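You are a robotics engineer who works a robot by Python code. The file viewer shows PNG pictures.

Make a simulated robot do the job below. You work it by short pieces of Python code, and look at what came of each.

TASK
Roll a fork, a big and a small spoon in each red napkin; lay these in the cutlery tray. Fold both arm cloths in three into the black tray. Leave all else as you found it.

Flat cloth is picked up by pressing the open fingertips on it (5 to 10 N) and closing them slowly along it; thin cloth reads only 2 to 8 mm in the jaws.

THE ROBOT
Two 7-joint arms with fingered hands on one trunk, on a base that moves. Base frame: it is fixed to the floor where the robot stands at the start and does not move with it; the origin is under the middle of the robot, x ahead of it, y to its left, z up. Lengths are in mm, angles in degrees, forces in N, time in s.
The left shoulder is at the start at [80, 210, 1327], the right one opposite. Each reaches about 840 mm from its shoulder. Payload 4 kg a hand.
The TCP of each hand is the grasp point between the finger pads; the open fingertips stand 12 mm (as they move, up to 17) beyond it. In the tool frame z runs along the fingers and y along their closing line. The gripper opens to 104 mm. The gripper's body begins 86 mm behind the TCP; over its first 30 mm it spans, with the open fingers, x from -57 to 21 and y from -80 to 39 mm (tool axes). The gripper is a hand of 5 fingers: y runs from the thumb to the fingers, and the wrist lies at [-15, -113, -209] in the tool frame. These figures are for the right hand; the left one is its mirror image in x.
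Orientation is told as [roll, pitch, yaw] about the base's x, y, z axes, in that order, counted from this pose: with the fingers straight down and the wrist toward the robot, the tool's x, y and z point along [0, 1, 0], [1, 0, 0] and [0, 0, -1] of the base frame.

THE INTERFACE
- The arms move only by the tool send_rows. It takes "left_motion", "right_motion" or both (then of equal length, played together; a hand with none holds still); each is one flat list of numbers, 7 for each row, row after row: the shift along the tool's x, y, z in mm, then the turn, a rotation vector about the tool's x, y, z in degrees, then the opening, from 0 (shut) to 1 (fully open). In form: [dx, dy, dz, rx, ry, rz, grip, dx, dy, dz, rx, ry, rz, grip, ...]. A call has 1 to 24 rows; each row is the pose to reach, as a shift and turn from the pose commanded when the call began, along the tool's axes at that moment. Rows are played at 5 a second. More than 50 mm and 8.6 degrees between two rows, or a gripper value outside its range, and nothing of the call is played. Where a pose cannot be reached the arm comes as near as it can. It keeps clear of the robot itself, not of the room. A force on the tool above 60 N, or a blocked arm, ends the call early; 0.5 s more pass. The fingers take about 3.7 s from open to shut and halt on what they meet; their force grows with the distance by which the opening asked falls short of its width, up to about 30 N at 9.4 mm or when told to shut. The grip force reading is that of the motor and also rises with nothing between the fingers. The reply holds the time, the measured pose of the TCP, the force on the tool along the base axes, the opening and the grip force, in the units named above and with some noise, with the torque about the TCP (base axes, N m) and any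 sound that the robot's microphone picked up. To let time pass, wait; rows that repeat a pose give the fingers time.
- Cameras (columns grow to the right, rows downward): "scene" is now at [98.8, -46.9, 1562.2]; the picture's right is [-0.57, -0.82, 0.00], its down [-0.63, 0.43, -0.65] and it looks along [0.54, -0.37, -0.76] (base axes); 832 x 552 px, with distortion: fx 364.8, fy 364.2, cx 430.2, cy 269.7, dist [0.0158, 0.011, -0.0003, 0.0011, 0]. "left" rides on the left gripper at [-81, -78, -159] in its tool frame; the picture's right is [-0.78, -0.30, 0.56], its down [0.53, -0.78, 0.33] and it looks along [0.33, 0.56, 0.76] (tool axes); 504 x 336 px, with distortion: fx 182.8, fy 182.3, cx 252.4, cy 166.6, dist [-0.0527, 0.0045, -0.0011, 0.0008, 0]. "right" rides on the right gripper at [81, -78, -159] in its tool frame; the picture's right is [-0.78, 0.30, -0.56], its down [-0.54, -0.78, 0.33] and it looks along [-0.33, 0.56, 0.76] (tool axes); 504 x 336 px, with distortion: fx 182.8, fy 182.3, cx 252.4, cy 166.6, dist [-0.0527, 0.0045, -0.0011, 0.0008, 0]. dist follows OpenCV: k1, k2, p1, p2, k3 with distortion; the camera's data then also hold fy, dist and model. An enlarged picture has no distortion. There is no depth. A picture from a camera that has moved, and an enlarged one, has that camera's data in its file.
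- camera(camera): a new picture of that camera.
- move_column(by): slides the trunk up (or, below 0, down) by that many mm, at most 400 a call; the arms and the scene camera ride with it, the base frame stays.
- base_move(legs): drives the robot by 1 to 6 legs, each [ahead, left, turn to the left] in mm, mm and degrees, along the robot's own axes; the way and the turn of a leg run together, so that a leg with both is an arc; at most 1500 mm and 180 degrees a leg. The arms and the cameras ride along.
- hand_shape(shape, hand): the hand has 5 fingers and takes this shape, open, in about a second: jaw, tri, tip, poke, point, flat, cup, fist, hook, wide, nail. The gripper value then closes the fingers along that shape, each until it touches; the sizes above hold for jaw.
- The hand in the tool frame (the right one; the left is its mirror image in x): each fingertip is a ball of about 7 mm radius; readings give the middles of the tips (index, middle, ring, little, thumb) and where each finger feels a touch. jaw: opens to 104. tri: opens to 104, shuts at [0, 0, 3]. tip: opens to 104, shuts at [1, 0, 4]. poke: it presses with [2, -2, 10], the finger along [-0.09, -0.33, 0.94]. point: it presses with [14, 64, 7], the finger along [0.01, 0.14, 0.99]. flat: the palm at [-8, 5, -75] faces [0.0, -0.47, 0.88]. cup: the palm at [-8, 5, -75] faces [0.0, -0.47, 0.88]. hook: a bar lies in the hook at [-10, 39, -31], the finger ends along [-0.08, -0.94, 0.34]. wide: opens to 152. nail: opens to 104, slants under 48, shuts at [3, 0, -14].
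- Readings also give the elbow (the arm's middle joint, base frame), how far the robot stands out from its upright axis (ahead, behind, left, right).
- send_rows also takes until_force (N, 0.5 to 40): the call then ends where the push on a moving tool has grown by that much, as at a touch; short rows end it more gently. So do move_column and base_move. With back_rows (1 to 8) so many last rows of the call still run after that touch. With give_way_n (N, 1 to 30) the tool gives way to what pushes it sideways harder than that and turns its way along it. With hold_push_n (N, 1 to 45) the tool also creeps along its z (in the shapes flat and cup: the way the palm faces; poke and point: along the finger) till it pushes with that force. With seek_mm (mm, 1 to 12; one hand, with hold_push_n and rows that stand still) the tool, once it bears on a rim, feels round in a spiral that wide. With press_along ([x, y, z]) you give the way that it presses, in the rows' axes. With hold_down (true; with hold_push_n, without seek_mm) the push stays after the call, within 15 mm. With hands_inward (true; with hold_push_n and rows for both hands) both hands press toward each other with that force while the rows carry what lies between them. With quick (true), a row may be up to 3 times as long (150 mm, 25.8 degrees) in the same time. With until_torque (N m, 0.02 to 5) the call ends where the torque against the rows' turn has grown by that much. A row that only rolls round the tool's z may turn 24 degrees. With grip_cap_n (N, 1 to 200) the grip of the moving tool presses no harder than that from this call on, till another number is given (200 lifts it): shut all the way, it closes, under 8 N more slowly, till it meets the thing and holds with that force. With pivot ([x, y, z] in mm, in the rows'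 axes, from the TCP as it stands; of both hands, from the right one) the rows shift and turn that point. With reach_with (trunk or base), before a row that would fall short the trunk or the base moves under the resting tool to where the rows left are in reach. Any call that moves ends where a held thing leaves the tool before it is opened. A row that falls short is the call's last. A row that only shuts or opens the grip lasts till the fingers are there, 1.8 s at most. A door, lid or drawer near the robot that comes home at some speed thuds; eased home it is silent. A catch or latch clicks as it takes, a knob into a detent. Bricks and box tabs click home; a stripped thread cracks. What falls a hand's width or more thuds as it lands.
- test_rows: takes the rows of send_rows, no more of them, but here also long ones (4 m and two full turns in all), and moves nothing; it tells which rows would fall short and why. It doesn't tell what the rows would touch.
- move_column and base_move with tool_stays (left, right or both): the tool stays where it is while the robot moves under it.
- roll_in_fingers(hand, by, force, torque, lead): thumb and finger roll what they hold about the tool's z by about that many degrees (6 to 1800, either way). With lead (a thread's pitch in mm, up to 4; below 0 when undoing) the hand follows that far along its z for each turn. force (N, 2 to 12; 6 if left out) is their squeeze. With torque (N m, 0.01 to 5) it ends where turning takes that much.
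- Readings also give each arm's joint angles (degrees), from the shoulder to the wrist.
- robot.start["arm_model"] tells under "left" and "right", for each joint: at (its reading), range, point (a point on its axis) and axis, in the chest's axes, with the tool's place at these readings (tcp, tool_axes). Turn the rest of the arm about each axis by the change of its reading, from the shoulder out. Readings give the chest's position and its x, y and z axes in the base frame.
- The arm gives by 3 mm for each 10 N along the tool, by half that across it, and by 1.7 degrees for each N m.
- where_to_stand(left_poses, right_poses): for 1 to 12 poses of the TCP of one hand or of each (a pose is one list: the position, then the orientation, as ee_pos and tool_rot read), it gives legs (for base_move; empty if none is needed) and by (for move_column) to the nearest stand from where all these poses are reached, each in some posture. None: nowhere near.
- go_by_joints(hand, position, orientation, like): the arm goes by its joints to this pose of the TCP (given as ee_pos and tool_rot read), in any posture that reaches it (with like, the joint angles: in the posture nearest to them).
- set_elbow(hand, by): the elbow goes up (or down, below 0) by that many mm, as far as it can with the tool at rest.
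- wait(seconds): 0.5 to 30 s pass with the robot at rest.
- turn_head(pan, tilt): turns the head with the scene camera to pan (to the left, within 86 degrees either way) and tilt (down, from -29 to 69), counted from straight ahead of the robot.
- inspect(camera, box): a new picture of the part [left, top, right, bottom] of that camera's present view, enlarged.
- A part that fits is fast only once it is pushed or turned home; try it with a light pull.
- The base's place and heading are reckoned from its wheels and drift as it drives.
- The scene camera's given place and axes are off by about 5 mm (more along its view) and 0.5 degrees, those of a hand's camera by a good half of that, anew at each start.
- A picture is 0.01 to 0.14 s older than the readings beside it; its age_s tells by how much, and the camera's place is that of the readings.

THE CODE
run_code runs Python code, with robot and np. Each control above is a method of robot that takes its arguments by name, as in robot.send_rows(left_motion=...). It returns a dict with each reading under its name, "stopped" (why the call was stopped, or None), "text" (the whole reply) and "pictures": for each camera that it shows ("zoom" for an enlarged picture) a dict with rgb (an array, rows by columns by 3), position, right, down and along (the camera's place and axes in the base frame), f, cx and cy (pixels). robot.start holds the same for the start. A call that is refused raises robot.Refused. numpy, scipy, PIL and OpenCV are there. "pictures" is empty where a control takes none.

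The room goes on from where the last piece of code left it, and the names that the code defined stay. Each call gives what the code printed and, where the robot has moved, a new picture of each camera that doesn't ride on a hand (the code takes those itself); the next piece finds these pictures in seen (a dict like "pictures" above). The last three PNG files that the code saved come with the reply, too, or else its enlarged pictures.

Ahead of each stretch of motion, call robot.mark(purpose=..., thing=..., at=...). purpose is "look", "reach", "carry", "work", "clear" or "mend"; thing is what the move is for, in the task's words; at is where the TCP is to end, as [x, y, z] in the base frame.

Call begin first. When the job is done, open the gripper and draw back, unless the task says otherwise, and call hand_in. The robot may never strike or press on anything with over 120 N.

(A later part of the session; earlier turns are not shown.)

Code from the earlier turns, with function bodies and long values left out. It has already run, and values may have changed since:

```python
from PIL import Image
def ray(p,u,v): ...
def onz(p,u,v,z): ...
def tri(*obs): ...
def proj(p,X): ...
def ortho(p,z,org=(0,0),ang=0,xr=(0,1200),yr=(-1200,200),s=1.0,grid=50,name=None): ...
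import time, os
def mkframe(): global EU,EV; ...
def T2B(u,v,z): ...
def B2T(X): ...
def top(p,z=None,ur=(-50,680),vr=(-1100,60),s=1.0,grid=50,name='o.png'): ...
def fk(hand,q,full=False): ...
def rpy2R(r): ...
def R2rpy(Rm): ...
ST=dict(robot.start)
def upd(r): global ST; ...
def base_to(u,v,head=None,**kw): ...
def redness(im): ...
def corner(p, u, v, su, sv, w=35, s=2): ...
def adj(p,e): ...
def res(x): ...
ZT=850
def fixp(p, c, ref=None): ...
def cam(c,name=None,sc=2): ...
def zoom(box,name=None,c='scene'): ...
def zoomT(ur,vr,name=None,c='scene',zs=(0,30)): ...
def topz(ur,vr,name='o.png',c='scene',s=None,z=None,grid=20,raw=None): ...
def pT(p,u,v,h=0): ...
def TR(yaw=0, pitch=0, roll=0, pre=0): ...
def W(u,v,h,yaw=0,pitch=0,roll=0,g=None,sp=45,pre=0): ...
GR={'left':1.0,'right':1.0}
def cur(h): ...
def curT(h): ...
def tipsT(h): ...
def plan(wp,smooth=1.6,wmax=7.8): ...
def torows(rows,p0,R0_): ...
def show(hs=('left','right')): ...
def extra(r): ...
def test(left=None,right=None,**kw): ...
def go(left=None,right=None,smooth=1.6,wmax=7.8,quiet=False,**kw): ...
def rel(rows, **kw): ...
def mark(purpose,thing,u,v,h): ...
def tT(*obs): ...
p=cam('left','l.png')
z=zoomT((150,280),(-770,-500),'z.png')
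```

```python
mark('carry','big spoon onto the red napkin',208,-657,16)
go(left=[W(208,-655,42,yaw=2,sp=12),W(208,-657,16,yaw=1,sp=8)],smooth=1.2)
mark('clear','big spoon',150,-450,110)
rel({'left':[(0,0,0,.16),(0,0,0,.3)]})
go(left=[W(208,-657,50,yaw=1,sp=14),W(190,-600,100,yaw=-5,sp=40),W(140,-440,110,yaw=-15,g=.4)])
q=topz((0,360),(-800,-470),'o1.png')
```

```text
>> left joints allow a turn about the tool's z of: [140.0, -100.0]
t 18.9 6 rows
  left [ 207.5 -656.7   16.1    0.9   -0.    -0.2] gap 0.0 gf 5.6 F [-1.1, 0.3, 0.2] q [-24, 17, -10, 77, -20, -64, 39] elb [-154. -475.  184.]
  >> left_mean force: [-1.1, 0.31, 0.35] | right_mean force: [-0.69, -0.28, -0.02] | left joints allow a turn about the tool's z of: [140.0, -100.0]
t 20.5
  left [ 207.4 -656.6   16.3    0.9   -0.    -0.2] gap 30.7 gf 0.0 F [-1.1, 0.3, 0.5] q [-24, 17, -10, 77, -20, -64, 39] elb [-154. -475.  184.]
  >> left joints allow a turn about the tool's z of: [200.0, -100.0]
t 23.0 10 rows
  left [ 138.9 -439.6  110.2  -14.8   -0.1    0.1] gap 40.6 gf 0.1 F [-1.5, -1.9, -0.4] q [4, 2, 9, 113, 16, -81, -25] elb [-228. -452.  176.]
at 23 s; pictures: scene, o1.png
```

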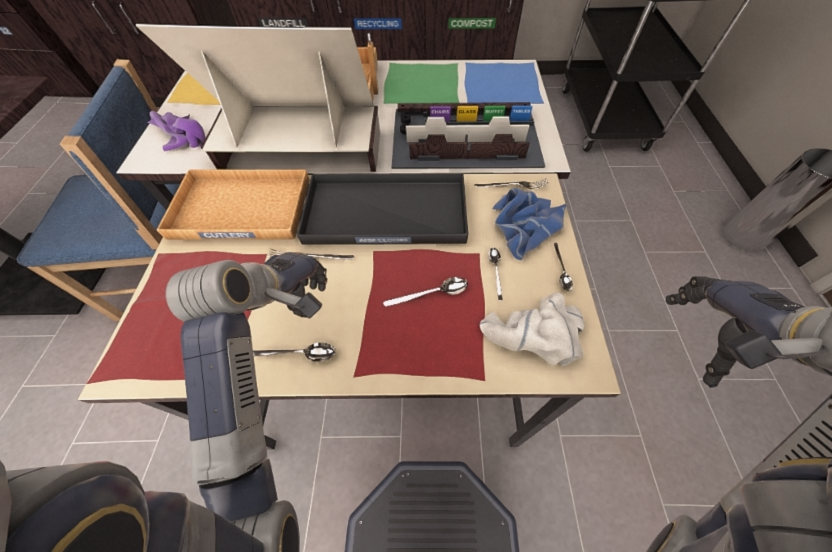

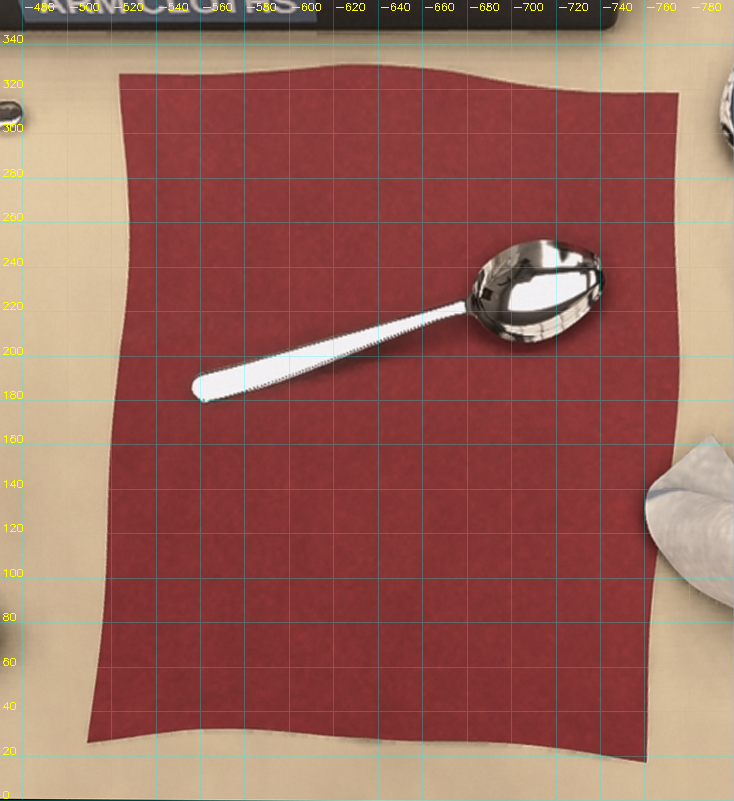

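```python
mark('reach','small spoon',268,-808,30)
r=upd(robot.hand_shape(shape='nail',hand='right'));GR['right']=1.0
print(ST['right_fingertips'],ST['right_finger_gap'])
lw=[W(198,-610,60,yaw=-6,g=.4),W(199,-620,15.5,yaw=-4,sp=14),W(242,-621,15.5,yaw=-3,sp=10)]
rw=[W(170,-920,150,yaw=48,g=.62),W(240,-850,100,yaw=75,g=.42),W(268,-812,50,yaw=90,g=.22)]
test(left=lw,right=rw)
```

```text
[[0.0, 57.7, 2.9], [-9.6, -3.9, -42.0], [-25.4, -7.1, -52.3], [-35.7, -9.6, -56.2], [0.7, -58.6, 1.8]] 98.9
16 rows: every row is in reach
left fingertips at the last pose, as now bent (base frame): [[655.0, -645.0, 861.0], [663.0, -630.0, 861.0], [672.0, -615.0, 865.0], [680.0, -603.0, 877.0], [610.0, -613.0, 862.0]]
right fingertips at the last pose, as now bent (base frame): [[601.0, -757.0, 898.0], [582.0, -817.0, 943.0], [596.0, -826.0, 953.0], [605.0, -833.0, 957.0], [551.0, -863.0, 899.0]]
at 24 s; pictures: scene
```

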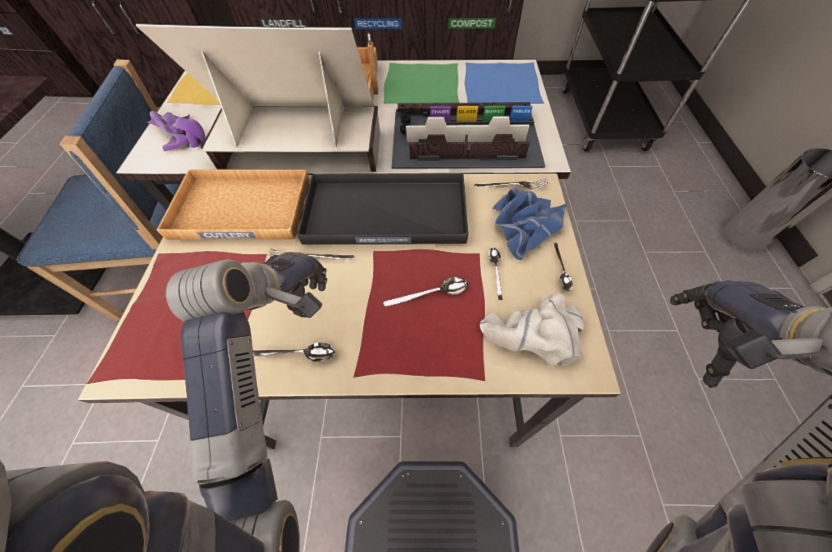

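```python
go(left=lw,right=rw)
print(ST['right_fingertips']);print(tipsT('right'))
pl_=topz((180,350),(-900,-720),'o1.png',c='right',z=ZT+8,raw='r1.png',grid=10)
pl_=topz((140,300),(-780,-520),'o2.png',c='left',z=ZT+10,grid=20)
```

```text
>> left joints allow a turn about the tool's z of: [120.0, -100.0] | right joints allow a turn about the tool's z of: [210.0, -30.0]
t 28.2 16 rows
  left [ 241.9 -621.2   14.7   -2.8    0.     0.1] gap 40.6 gf 0.1 F [-1.6, -0.1, -0.9] q [-18, 19, -8, 75, -13, -60, 26] elb [-143. -471.  187.]
  right [ 268.1 -812.1   51.1   89.9    0.    -0.1] gap 22.6 gf 0.0 F [-1.2, -0.5, -0.3] q [24, 53, -53, 41, 78, -79, -88] elb [ -16. -979.  288.]
[[2.3, 18.8, -14.2], [-8.7, -4.4, -46.9], [-24.7, -6.5, -55.9], [-36.8, -8.3, -61.7], [2.2, -19.0, -15.0]]
[[ 265.8 -793.3   65.3]
 [ 276.7 -816.5   98. ]
 [ 292.6 -818.7  107. ]
 [ 304.7 -820.5  112.9]
 [ 265.8 -831.1   66.1]]
at 28 s; pictures: scene, r1.png, o1.png, o2.png
```

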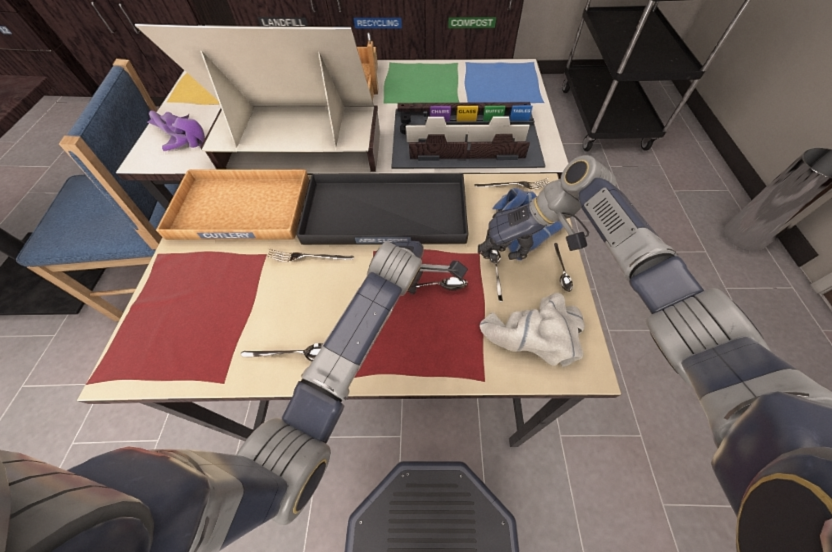

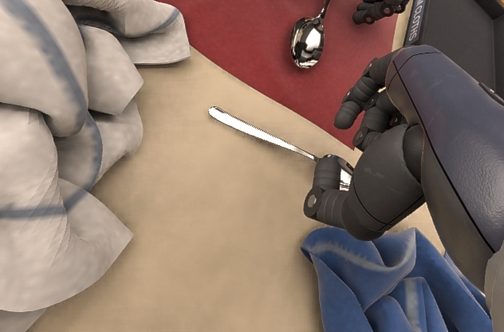

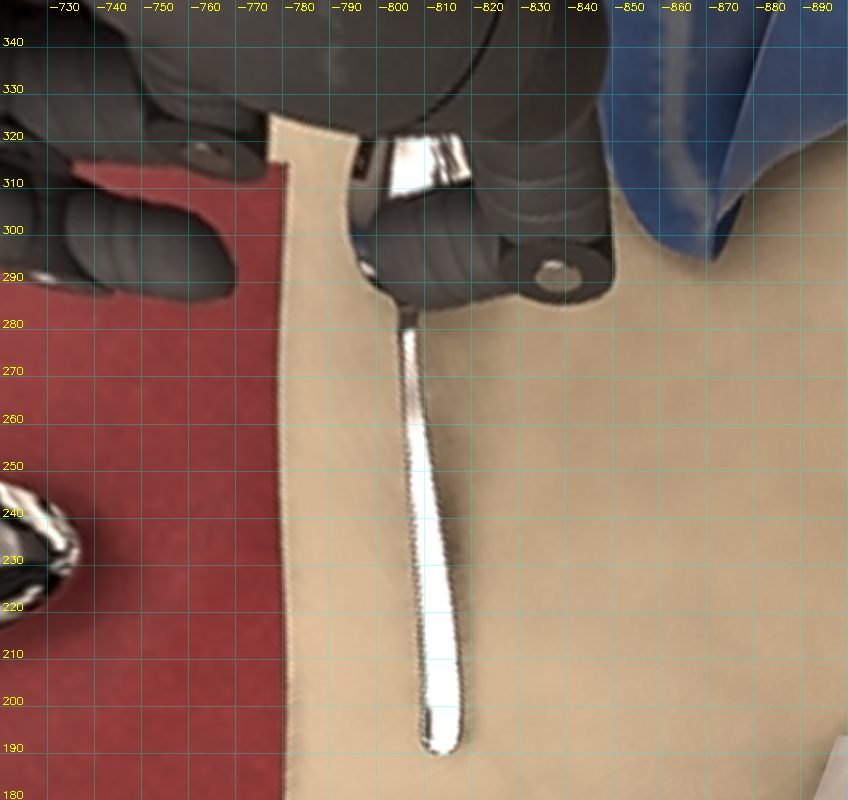

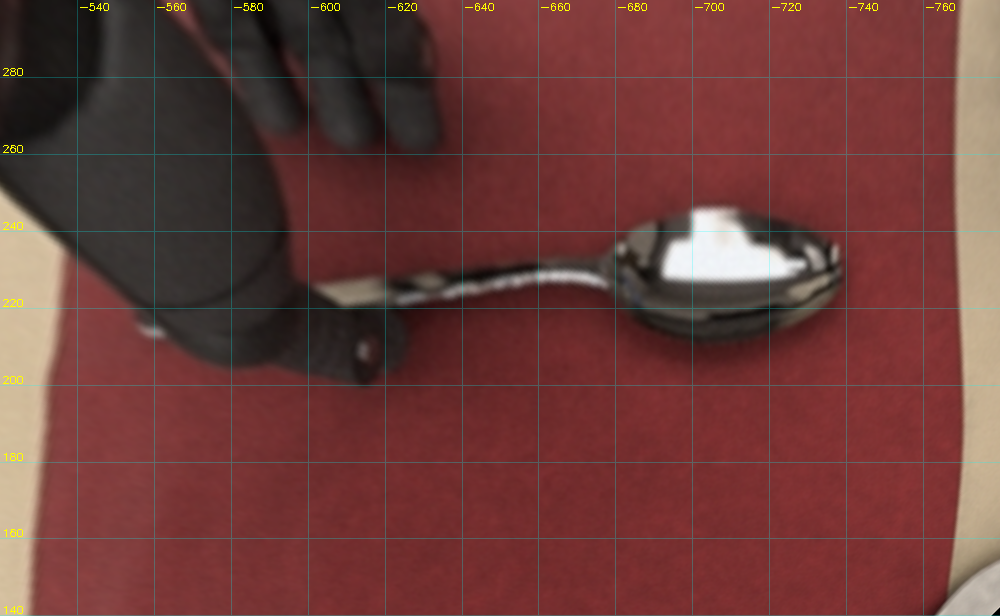

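```python
mark('reach','small spoon',271,-808,-6)
go(left=[W(232,-621,19,yaw=-3,sp=10),W(228,-615,60,yaw=-4,sp=20),W(150,-450,110,yaw=-15)],
   right=[W(270,-809,38,yaw=90,g=.2),W(271,-808,16,yaw=90,g=.18),W(271,-808,-3,yaw=90,g=.17)])
print(ST['right_fingertips'])
r=rel({'right':[(0,0,0,.17),(0,0,0,.17)]},hold_push_n=3)
print(tipsT('right'))
```

```text
>> left joints allow a turn about the tool's z of: [200.0, -100.0] | right joints allow a turn about the tool's z of: [190.0, -10.0]
t 30.8 9 rows
  left [ 151.1 -449.8  110.2  -15.3   -0.3   -0.1] gap 40.6 gf 0.2 F [-1.8, -2.5, -1.1] q [4, 4, 6, 111, 15, -80, -23] elb [-218. -451.  176.]
  right [ 270.3 -807.    -3.6   90.4    0.     0.1] gap 18.6 gf 0.1 F [-0.2, 0.0, 1.6] q [17, 53, -50, 26, 79, -73, -99] elb [  -5. -953.  287.]
[[3.5, 16.7, -13.8], [-8.7, -4.4, -46.9], [-24.8, -7.6, -55.5], [-36.8, -8.3, -61.7], [3.3, -16.4, -15.6]]
  >> left_mean force: [-1.75, -2.53, -1.07] | right_mean force: [-0.16, -0.01, 1.42] | right joints allow a turn about the tool's z of: [190.0, -10.0]
t 31.5
  right [ 270.5 -807.4   -4.8   90.4    0.     0.1] gap 18.6 gf 0.0 F [-0.2, 0.1, 1.4] q [16, 53, -50, 26, 79, -73, -99] elb [  -4. -951.  287.]
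[[ 266.9 -790.7    9. ]
 [ 279.3 -811.8   42.1]
 [ 295.5 -814.9   50.7]
 [ 307.5 -815.5   56.8]
 [ 267.3 -823.8   10.8]]
at 32 s; pictures: scene
```

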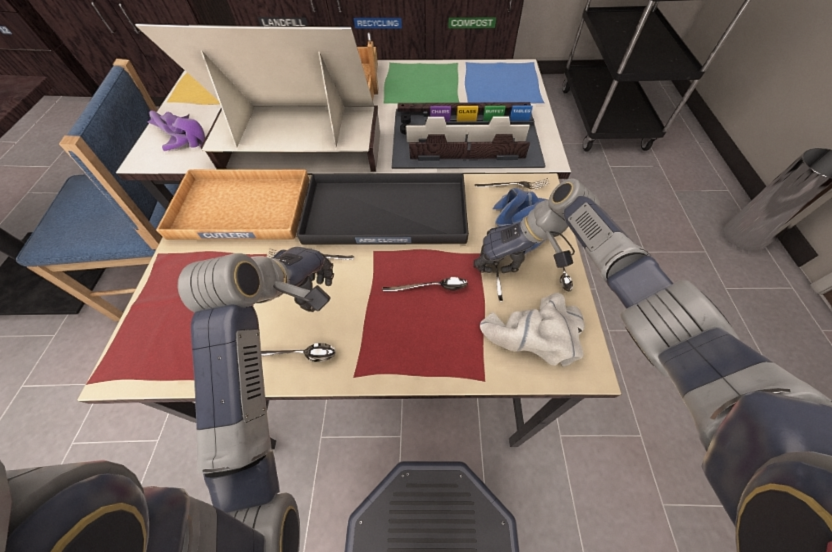

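```python
r=rel({'right':[(0,0,0,.17),(0,0,0,.17),(0,0,0,0)]},hold_push_n=3,grip_cap_n=6)
print(ST['right_fingertips'])
p=zoom([130,90,380,260],'r1.png',c='right')
q=topz((0,360),(-860,-470),'o1.png')
```

```text
>> left_mean force: [-1.77, -2.56, -1.07] | right_mean force: [-0.77, 0.05, 1.44] | right joints allow a turn about the tool's z of: [190.0, -10.0]
t 34.2
  right [ 270.4 -807.    -7.6   90.4   -0.1    0.1] gap 0.0 gf 6.6 F [-2.3, 0.6, 3.5] q [16, 53, -50, 24, 80, -73, -100] elb [  -3. -950.  288.]
[[5.1, 2.2, -15.2], [-9.5, -3.2, -58.0], [-25.8, -6.5, -63.9], [-36.8, -6.0, -70.0], [2.4, -7.8, -15.7]]
at 34 s; pictures: scene, r1.png, o1.png
```

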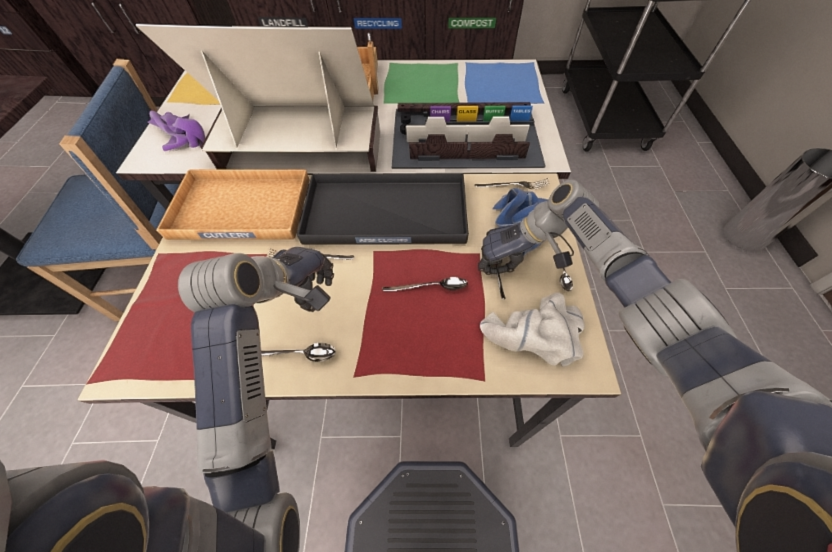

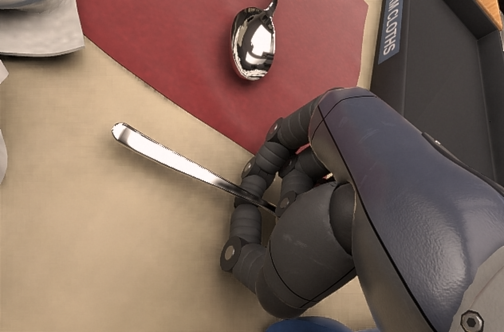

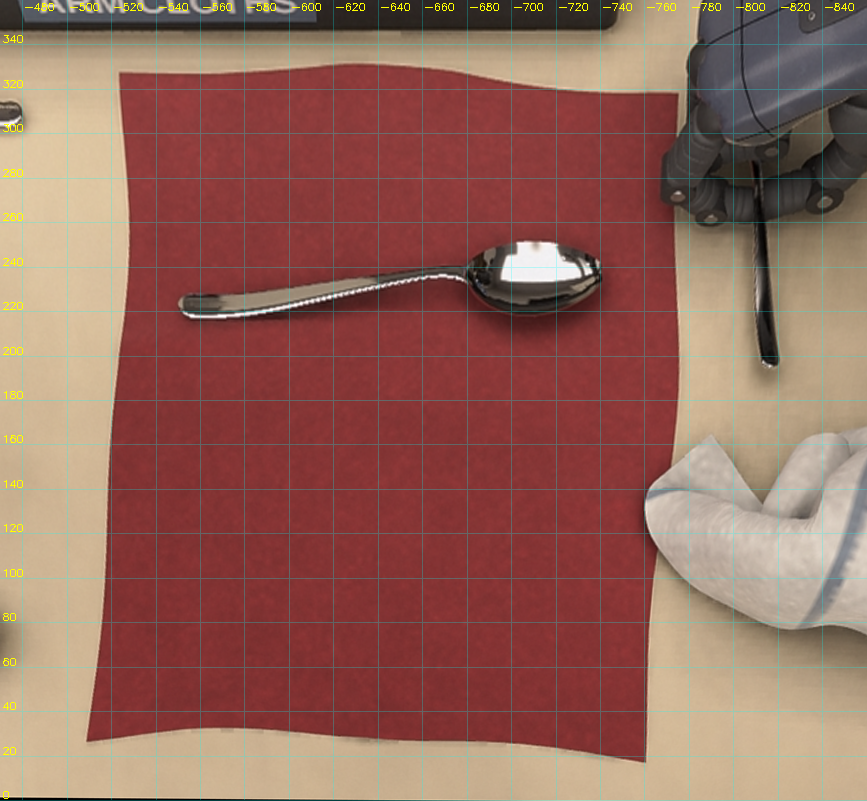

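```python
mark('mend','small spoon',274,-808,-1)
r=rel({'right':[(0,0,1.5,.16)]})
print(ST['right_fingertips']);print(tipsT('right'))
pa=topz((180,330),(-860,-760),'o1.png',c='right',z=ZT,grid=10,s=5,raw='r1.png')
pb=topz((180,330),(-860,-760),'o2.png',z=ZT,grid=10,s=5)
pc=zoomT((180,330),(-860,-760),'l.png',c='left')
a=np.hstack([top(p_,ZT,(180,330),(-850,-770),5,10,None) for p_ in (pa,pb,pc)]);Image.fromarray(a).save('o3.png')
print([B2T(p_['position'])-[0,0,ZT] for p_ in (pa,pb,pc)])
```

```text
>> right_touch: [[5.9, 12.9, -11.0], -, -, -, [1.7, -12.8, -7.3]] | right joints allow a turn about the tool's z of: [190.0, -10.0]
t 34.9
  right [ 270.3 -807.2   -6.8   90.4    0.     0.1] gap 14.9 gf 0.0 F [-0.9, 0.3, 1.6] q [16, 53, -50, 25, 79, -73, -99] elb [  -4. -950.  287.]
[[3.2, 15.6, -14.4], [-9.0, -3.7, -48.2], [-25.2, -6.1, -58.7], [-35.0, -8.6, -63.7], [1.8, -14.8, -15.2]]
[[ 267.  -791.6    7.6]
 [ 279.4 -810.8   41.4]
 [ 295.6 -813.1   51.9]
 [ 305.5 -815.6   56.8]
 [ 268.6 -822.     8.4]]
[array([ 190.5, -889.3,  157.1]), array([-187.7, -654. ,  695.7]), array([  49.8, -508.9,  272.9])]
at 35 s; pictures: scene, o2.png, l.png, o3.png
```

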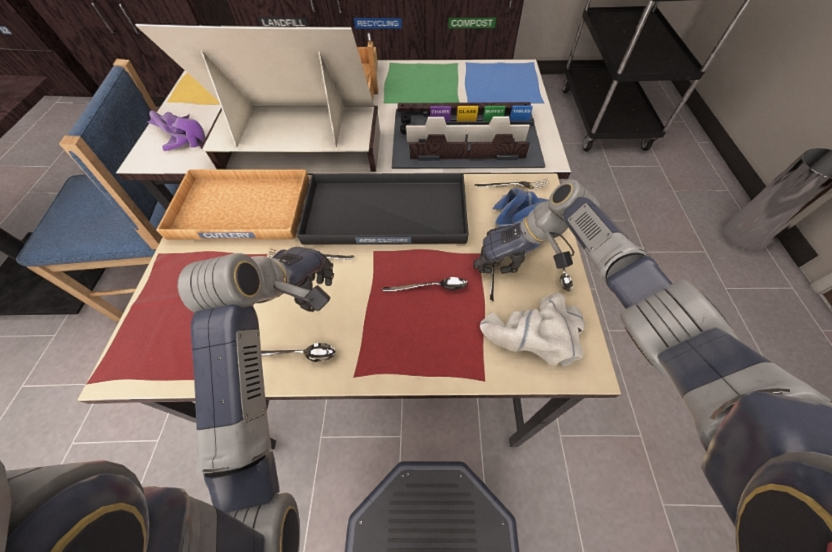

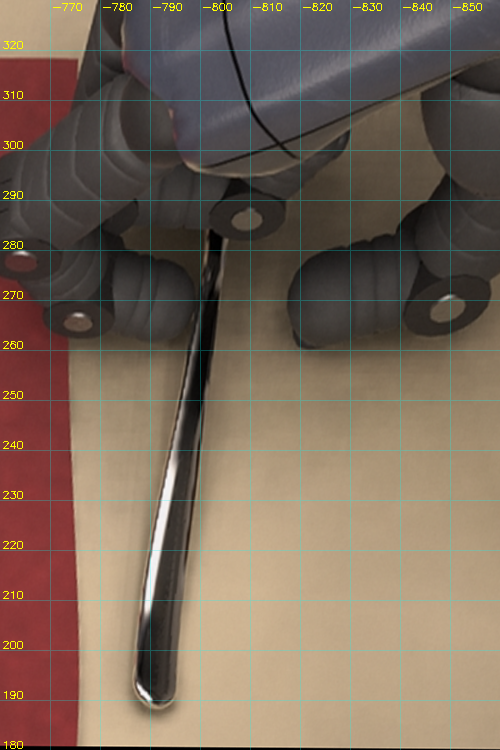

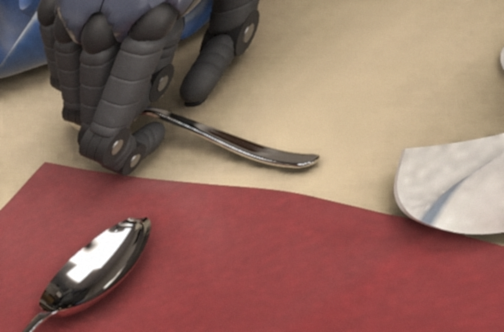

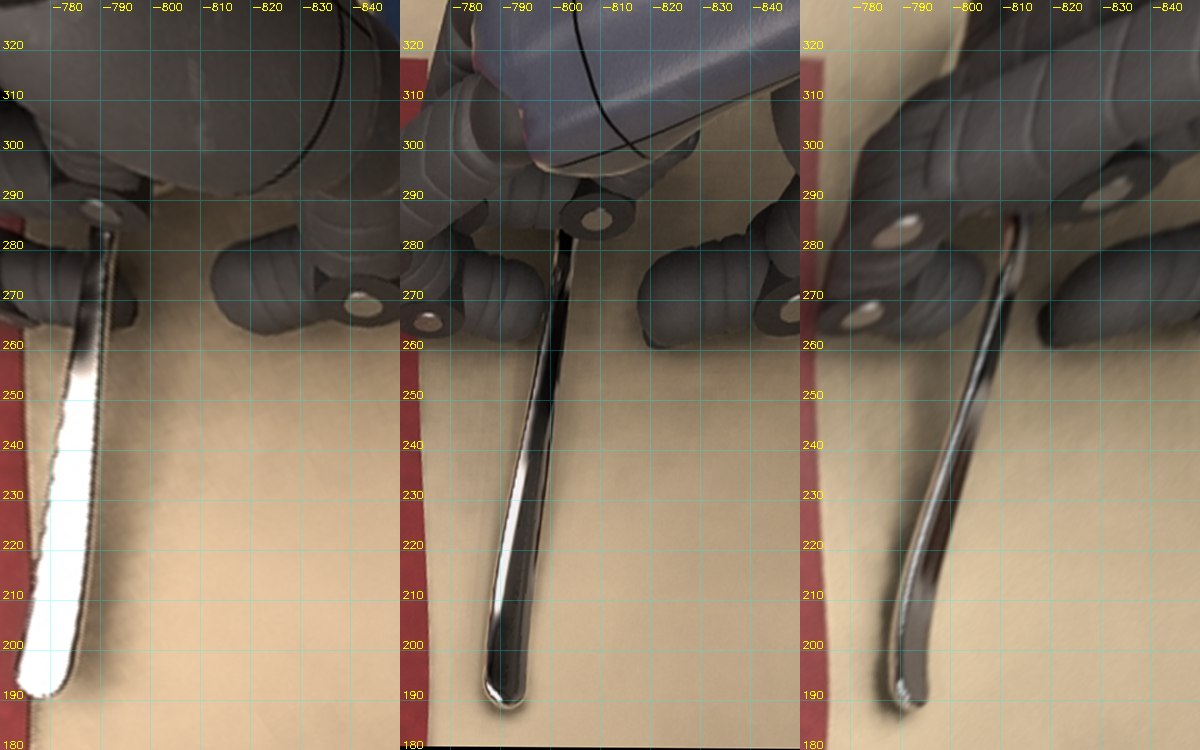

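```python
def multi(ur,vr,cs=('right','scene','left'),s=4,z=0,grid=10,name='o3.png',vert=False):
    ps=[zoomT(ur,vr,None,c=c) for c in cs]
    ims=[top(p_,ZT+z,ur,vr,s,grid,None) for p_ in ps]
    Image.fromarray(np.vstack(ims) if vert else np.hstack(ims)).save(name)
    print('cams',[B2T(p_['position'])-[0,0,ZT] for p_ in ps]);return ps
ps=multi((180,330),(-850,-770),s=5)
Image.fromarray(ps[0]['rgb']).save('r1.png')
```

```text
cams [array([ 190.4, -889.4,  157.1]), array([-187.7, -654. ,  695.7]), array([  49.8, -508.9,  272.9])]
at 35 s; pictures: o3.png, r1.png
```

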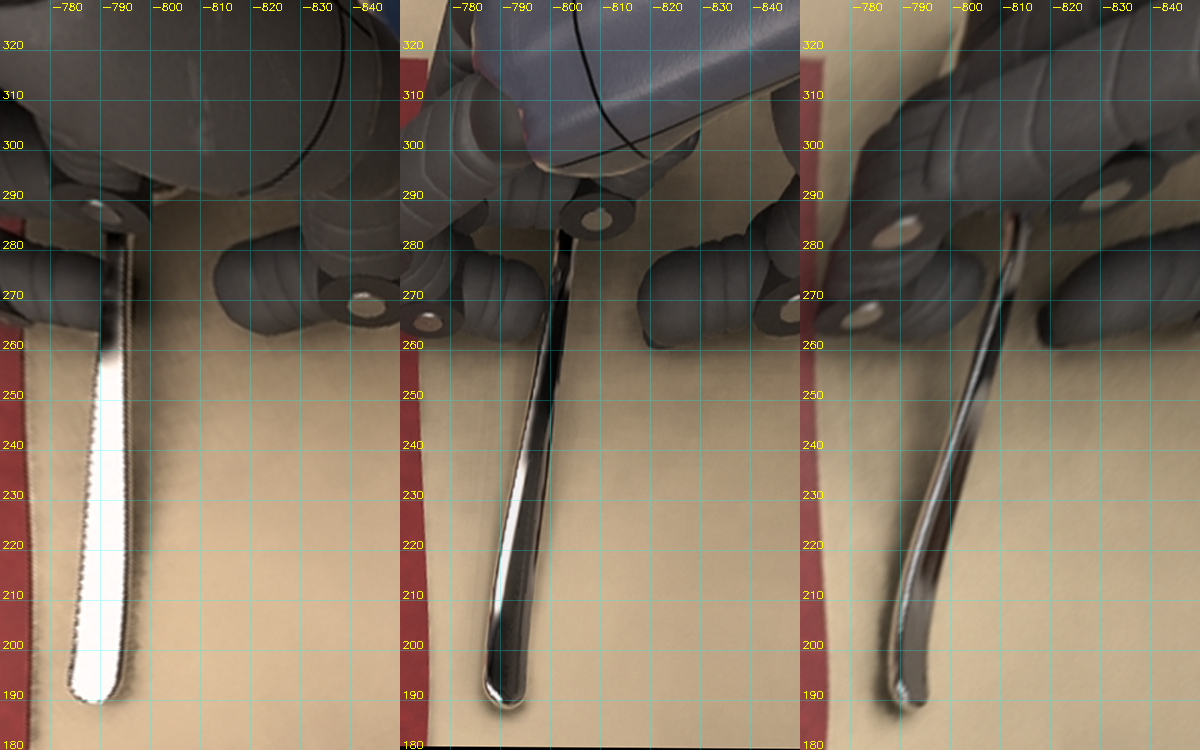

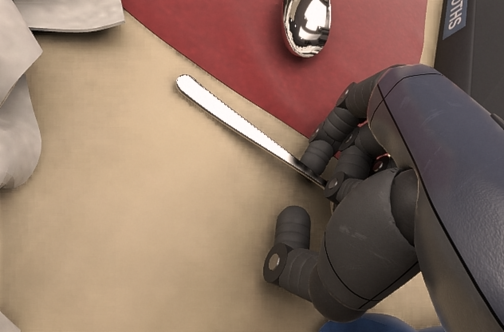

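```python
go(right=[W(277.5,-799.5,-3,yaw=85,sp=5,g=.16)],smooth=1)
r=rel({'right':[(0,0,0,.08),(0,0,0,0)]},grip_cap_n=5)
print(ST['right_fingertips']);print(tipsT('right'))
time.sleep(.5)
ps=multi((180,330),(-850,-770),s=5)
Image.fromarray(ps[0]['rgb']).save('r1.png');Image.fromarray(ps[2]['rgb']).save('l.png')
```

```text
>> right joints allow a turn about the tool's z of: [180.0, -10.0]
t 36.4 4 rows
  right [ 277.7 -800.1   -3.2   85.    -0.1    0. ] gap 17.1 gf 0.1 F [0.4, 0.1, 0.5] q [17, 52, -50, 28, 78, -70, -93] elb [  -9. -952.  282.]
  >> left_mean force: [-1.59, -2.48, -1.05] | right_mean force: [0.32, 0.09, 0.53] | right_touch: [[4.1, 1.9, -17.3], -, -, -, [3.1, -3.1, -16.5]] | right joints allow a turn about the tool's z of: [180.0, -10.0]
t 38.7
  right [ 277.5 -800.2   -3.3   85.    -0.1   -0. ] gap 2.5 gf 4.7 F [0.4, 0.1, 0.4] q [17, 52, -50, 28, 78, -70, -93] elb [  -9. -952.  282.]
[[3.5, 6.3, -13.4], [-7.9, -2.8, -50.8], [-25.4, -7.1, -59.1], [-36.8, -8.0, -65.0], [1.8, -9.2, -15.3]]
[[ 274.6 -793.6   10.1]
 [ 285.1 -803.7   47.5]
 [ 302.2 -809.5   55.8]
 [ 313.5 -811.4   61.7]
 [ 274.9 -809.2   12. ]]
cams [array([ 190.5, -874.4,  160.1]), array([-187.3, -653.9,  695.6]), array([  49.9, -509. ,  272.5])]
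at 39 s; pictures: scene, o3.png, r1.png, l.png
```

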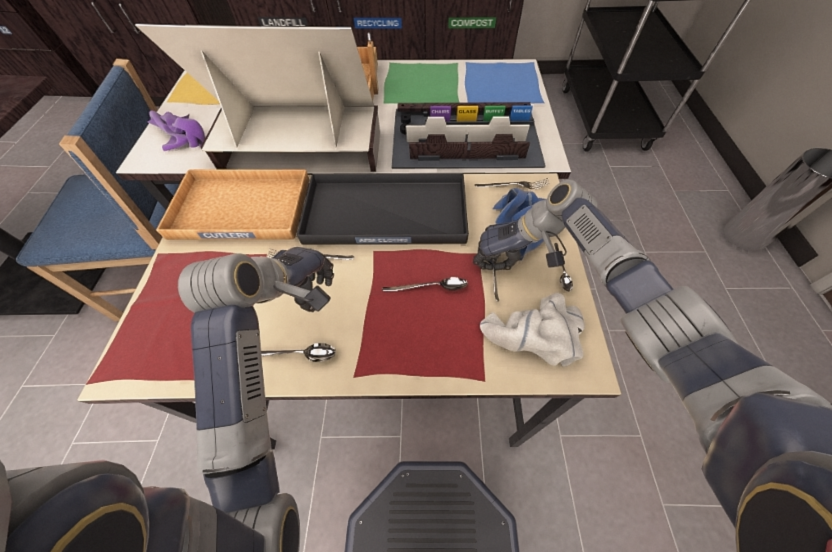

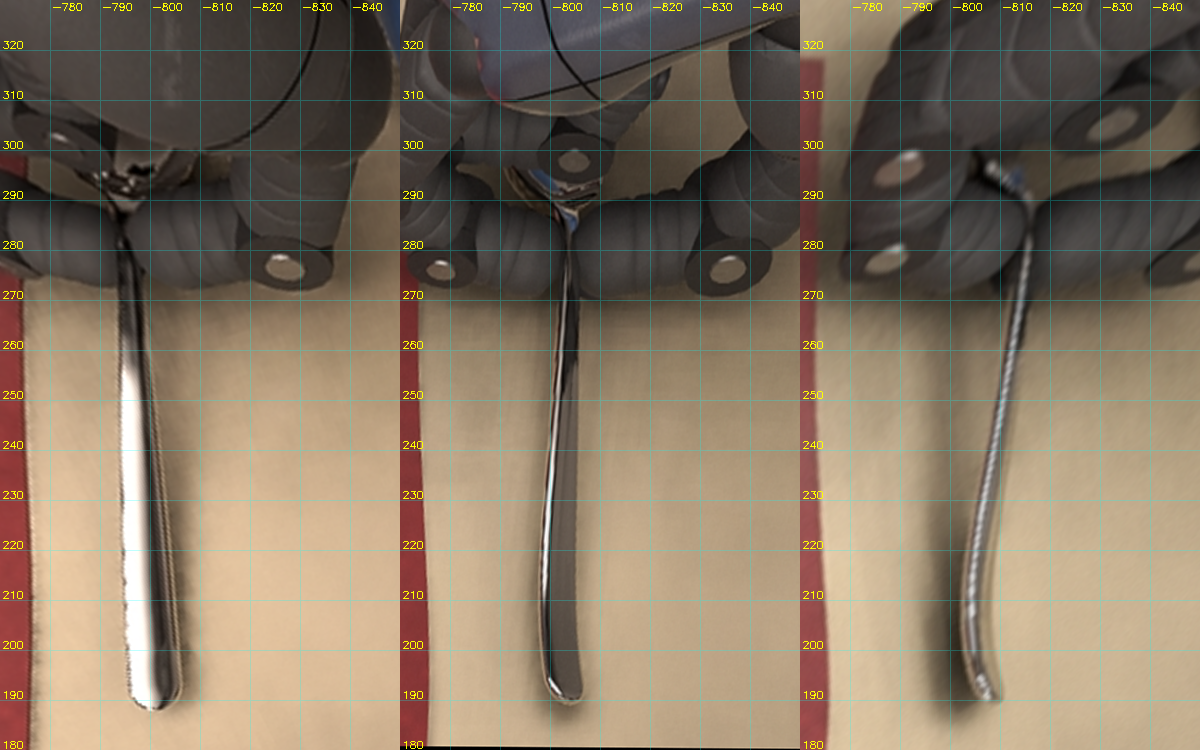

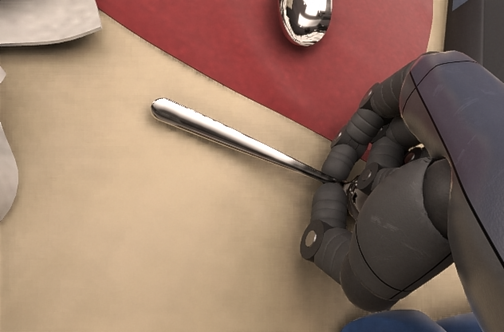

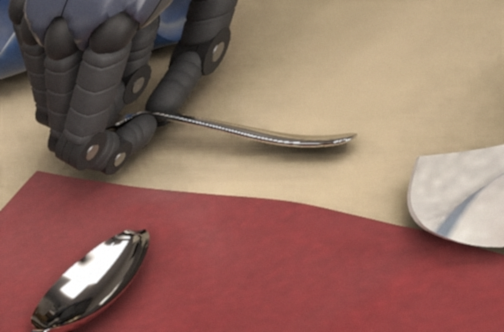

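```python
mark('carry','small spoon onto the red napkin',205,-635,12)
go(right=[W(277.5,-800,14,yaw=85,sp=8,g=0),W(272,-790,40,yaw=78,sp=16),W(215,-660,42,yaw=8,sp=30),W(206,-635,22,yaw=-4,sp=14)])
print(ST['right_fingertips']);print(tipsT('right'))
time.sleep(.5)
ps=multi((160,270),(-760,-520),s=3.5,z=25,vert=True)
Image.fromarray(ps[0]['rgb']).save('r1.png');Image.fromarray(ps[2]['rgb']).save('l.png')
```

```text
>> right_touch: [[3.7, 1.3, -17.4], -, -, -, [2.9, -0.2, -17.0]] | right joints allow a turn about the tool's z of: [90.0, -140.0]
t 43.3 17 rows
  right [ 206.2 -634.5   21.3   -4.2    0.    -0.1] gap 0.0 gf 4.9 F [-0.1, -0.5, 0.4] q [-2, 28, -54, 73, -9, -71, 61] elb [ -90. -882.  207.]
[[4.4, 5.1, -13.7], [-8.6, -2.3, -56.8], [-24.6, -5.3, -64.6], [-36.3, -6.5, -69.1], [2.7, -6.7, -16.3]]
[[ 211.6 -630.4   35. ]
 [ 203.3 -642.8   78.1]
 [ 199.2 -658.5   85.9]
 [ 197.1 -670.1   90.5]
 [ 199.7 -631.3   37.6]]
cams [array([ 131.8, -547.4,  184.6]), array([-188.1, -653. ,  695.4]), array([  50. , -508.4,  272.4])]
at 43 s; pictures: scene, o3.png, r1.png, l.png
```

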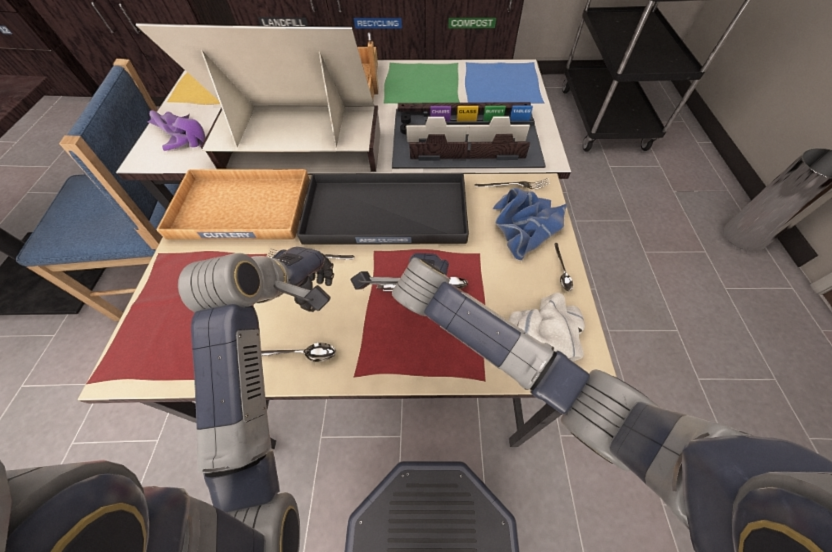

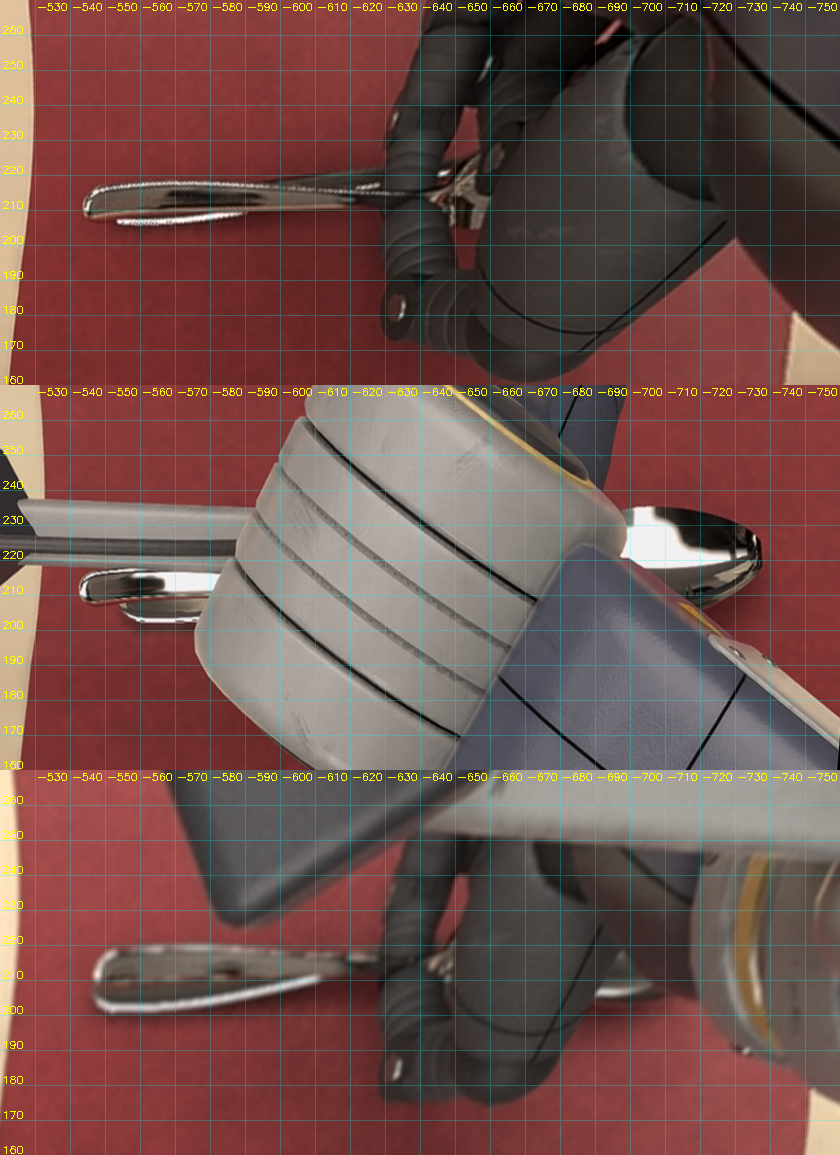

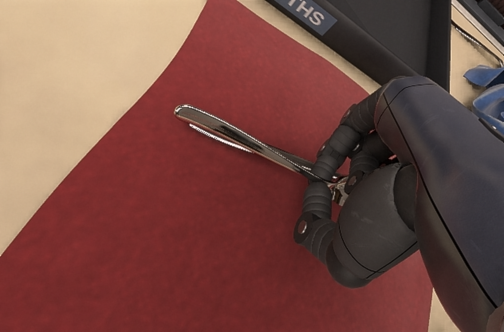

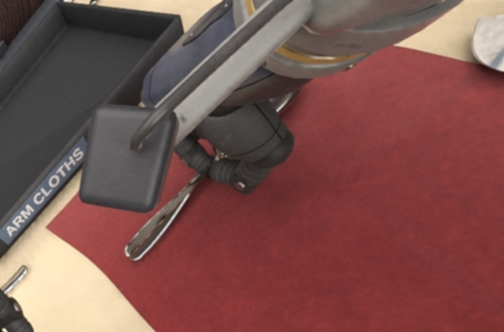

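```python
go(right=[W(206,-634.5,12,yaw=-4,sp=6)],smooth=1)
mark('clear','small spoon',230,-660,80)
rel({'right':[(0,0,0,.24)]})
mark('reach','fork',541,-880,60)
go(right=[W(206,-634.5,40,yaw=-4,sp=14),W(240,-680,90,yaw=-2,sp=35,g=.22),W(396,-878,85,yaw=0,g=.2)])
q=topz((0,360),(-860,-470),'o1.png')
```

```text
>> right_touch: [[4.6, 0.7, -16.8], -, -, -, [3.6, -0.6, -17.2]] | right joints allow a turn about the tool's z of: [80.0, -130.0]
t 44.3 3 rows
  right [ 205.8 -634.8   11.6   -4.2    0.    -0.2] gap 0.0 gf 5.3 F [0.8, 0.0, 1.2] q [-2, 28, -54, 72, -10, -70, 62] elb [ -92. -881.  206.]
  >> left_mean force: [-1.56, -2.51, -0.89] | right_mean force: [0.85, 0.15, 1.4] | right joints allow a turn about the tool's z of: [80.0, -130.0]
t 45.6
  right [ 206.  -634.9   12.    -4.2    0.    -0.2] gap 24.5 gf 0.0 F [0.9, 0.2, 1.5] q [-2, 28, -54, 72, -10, -70, 62] elb [ -92. -881.  206.]
  >> right joints allow a turn about the tool's z of: [70.0, -50.0]
t 49.2 12 rows
  right [ 396.7 -877.2   85.2   -0.2   -0.3    0.3] gap 22.0 gf 0.1 F [-1.1, 0.2, 1.4] q [18, 51, -41, 47, 23, -53, 12] elb [ -14. -954.  277.]
at 49 s; pictures: scene, o1.png
```

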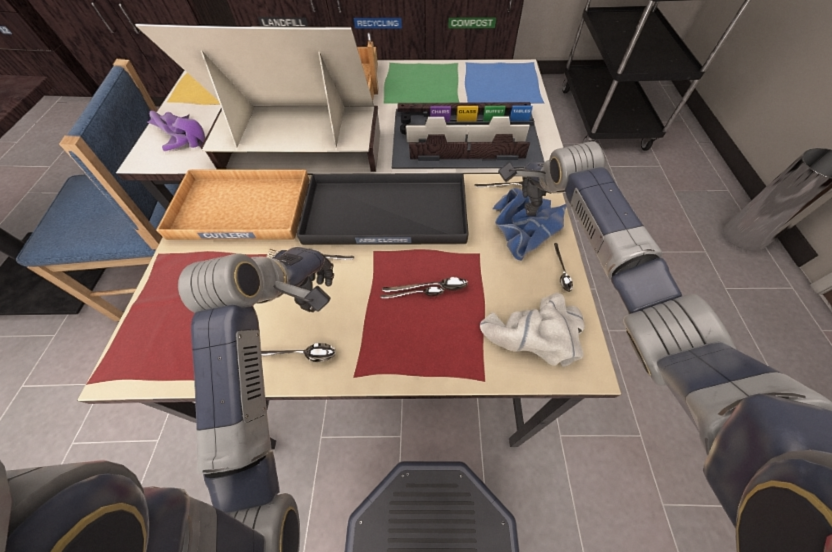

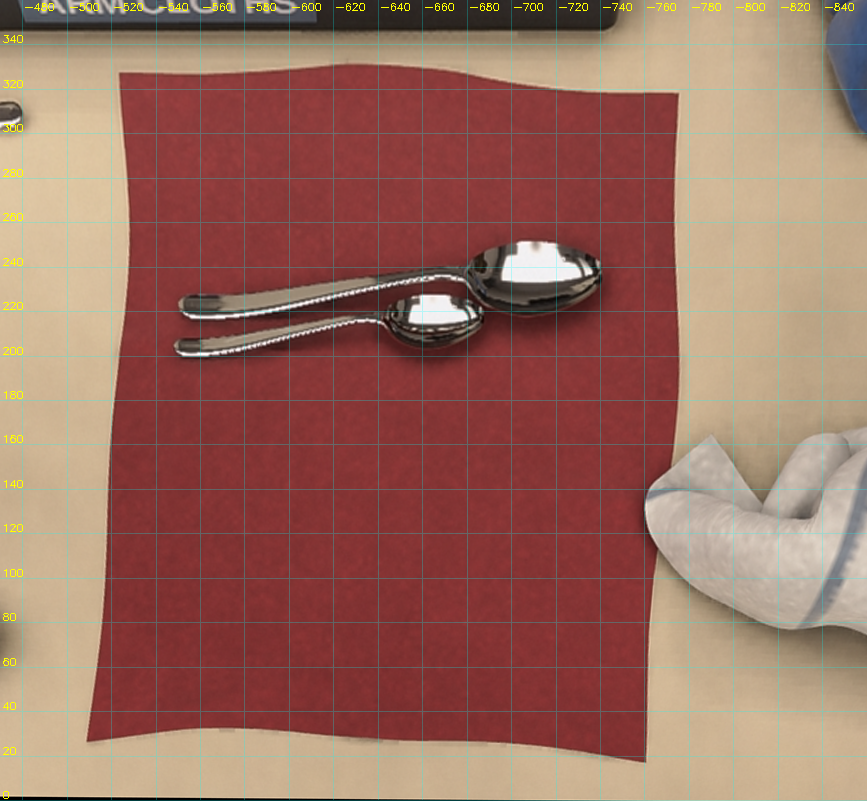

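```python
r=base_to(-158,-657,head=ST['robot x, y, heading'][2])
go(right=[W(541,-882,45,yaw=0,sp=18,g=.19)])
show()
ps=multi((480,600),(-1010,-750),cs=('right','scene'),s=3.8,z=0,vert=True)
Image.fromarray(ps[0]['rgb']).save('r1.png');Image.fromarray(ps[1]['rgb']).save('l.png')
```

```text
base [-155.7 -653.1    0. ] -25.6 None
  >> right joints allow a turn about the tool's z of: [60.0, -40.0]
t 52.6 4 rows
  right [ 540.7 -882.6   44.7   -0.     0.1   -0.2] gap 19.8 gf 0.1 F [0.1, 0.6, 0.9] q [17, 50, -40, 40, 24, -47, 10] elb [ 128. -944.  274.]
  left [ 294.9 -447.3  109.9  -15.3    0.    -0.2] gap 40.6 gf 0.0 F [-1.4, -0.2, -0.1] q [4, 4, 6, 111, 15, -81, -23] elb [ -74. -447.  177.]
  right [ 540.7 -882.6   44.7   -0.     0.1   -0.2] gap 19.8 gf 0.1 F [0.1, 0.6, 0.9] q [17, 50, -40, 40, 24, -47, 10] elb [ 128. -944.  274.]
cams [array([ 460.7, -800.7,  208.2]), array([ -43.1, -651. ,  695.9])]
at 53 s; pictures: scene, o3.png, r1.png, l.png
```

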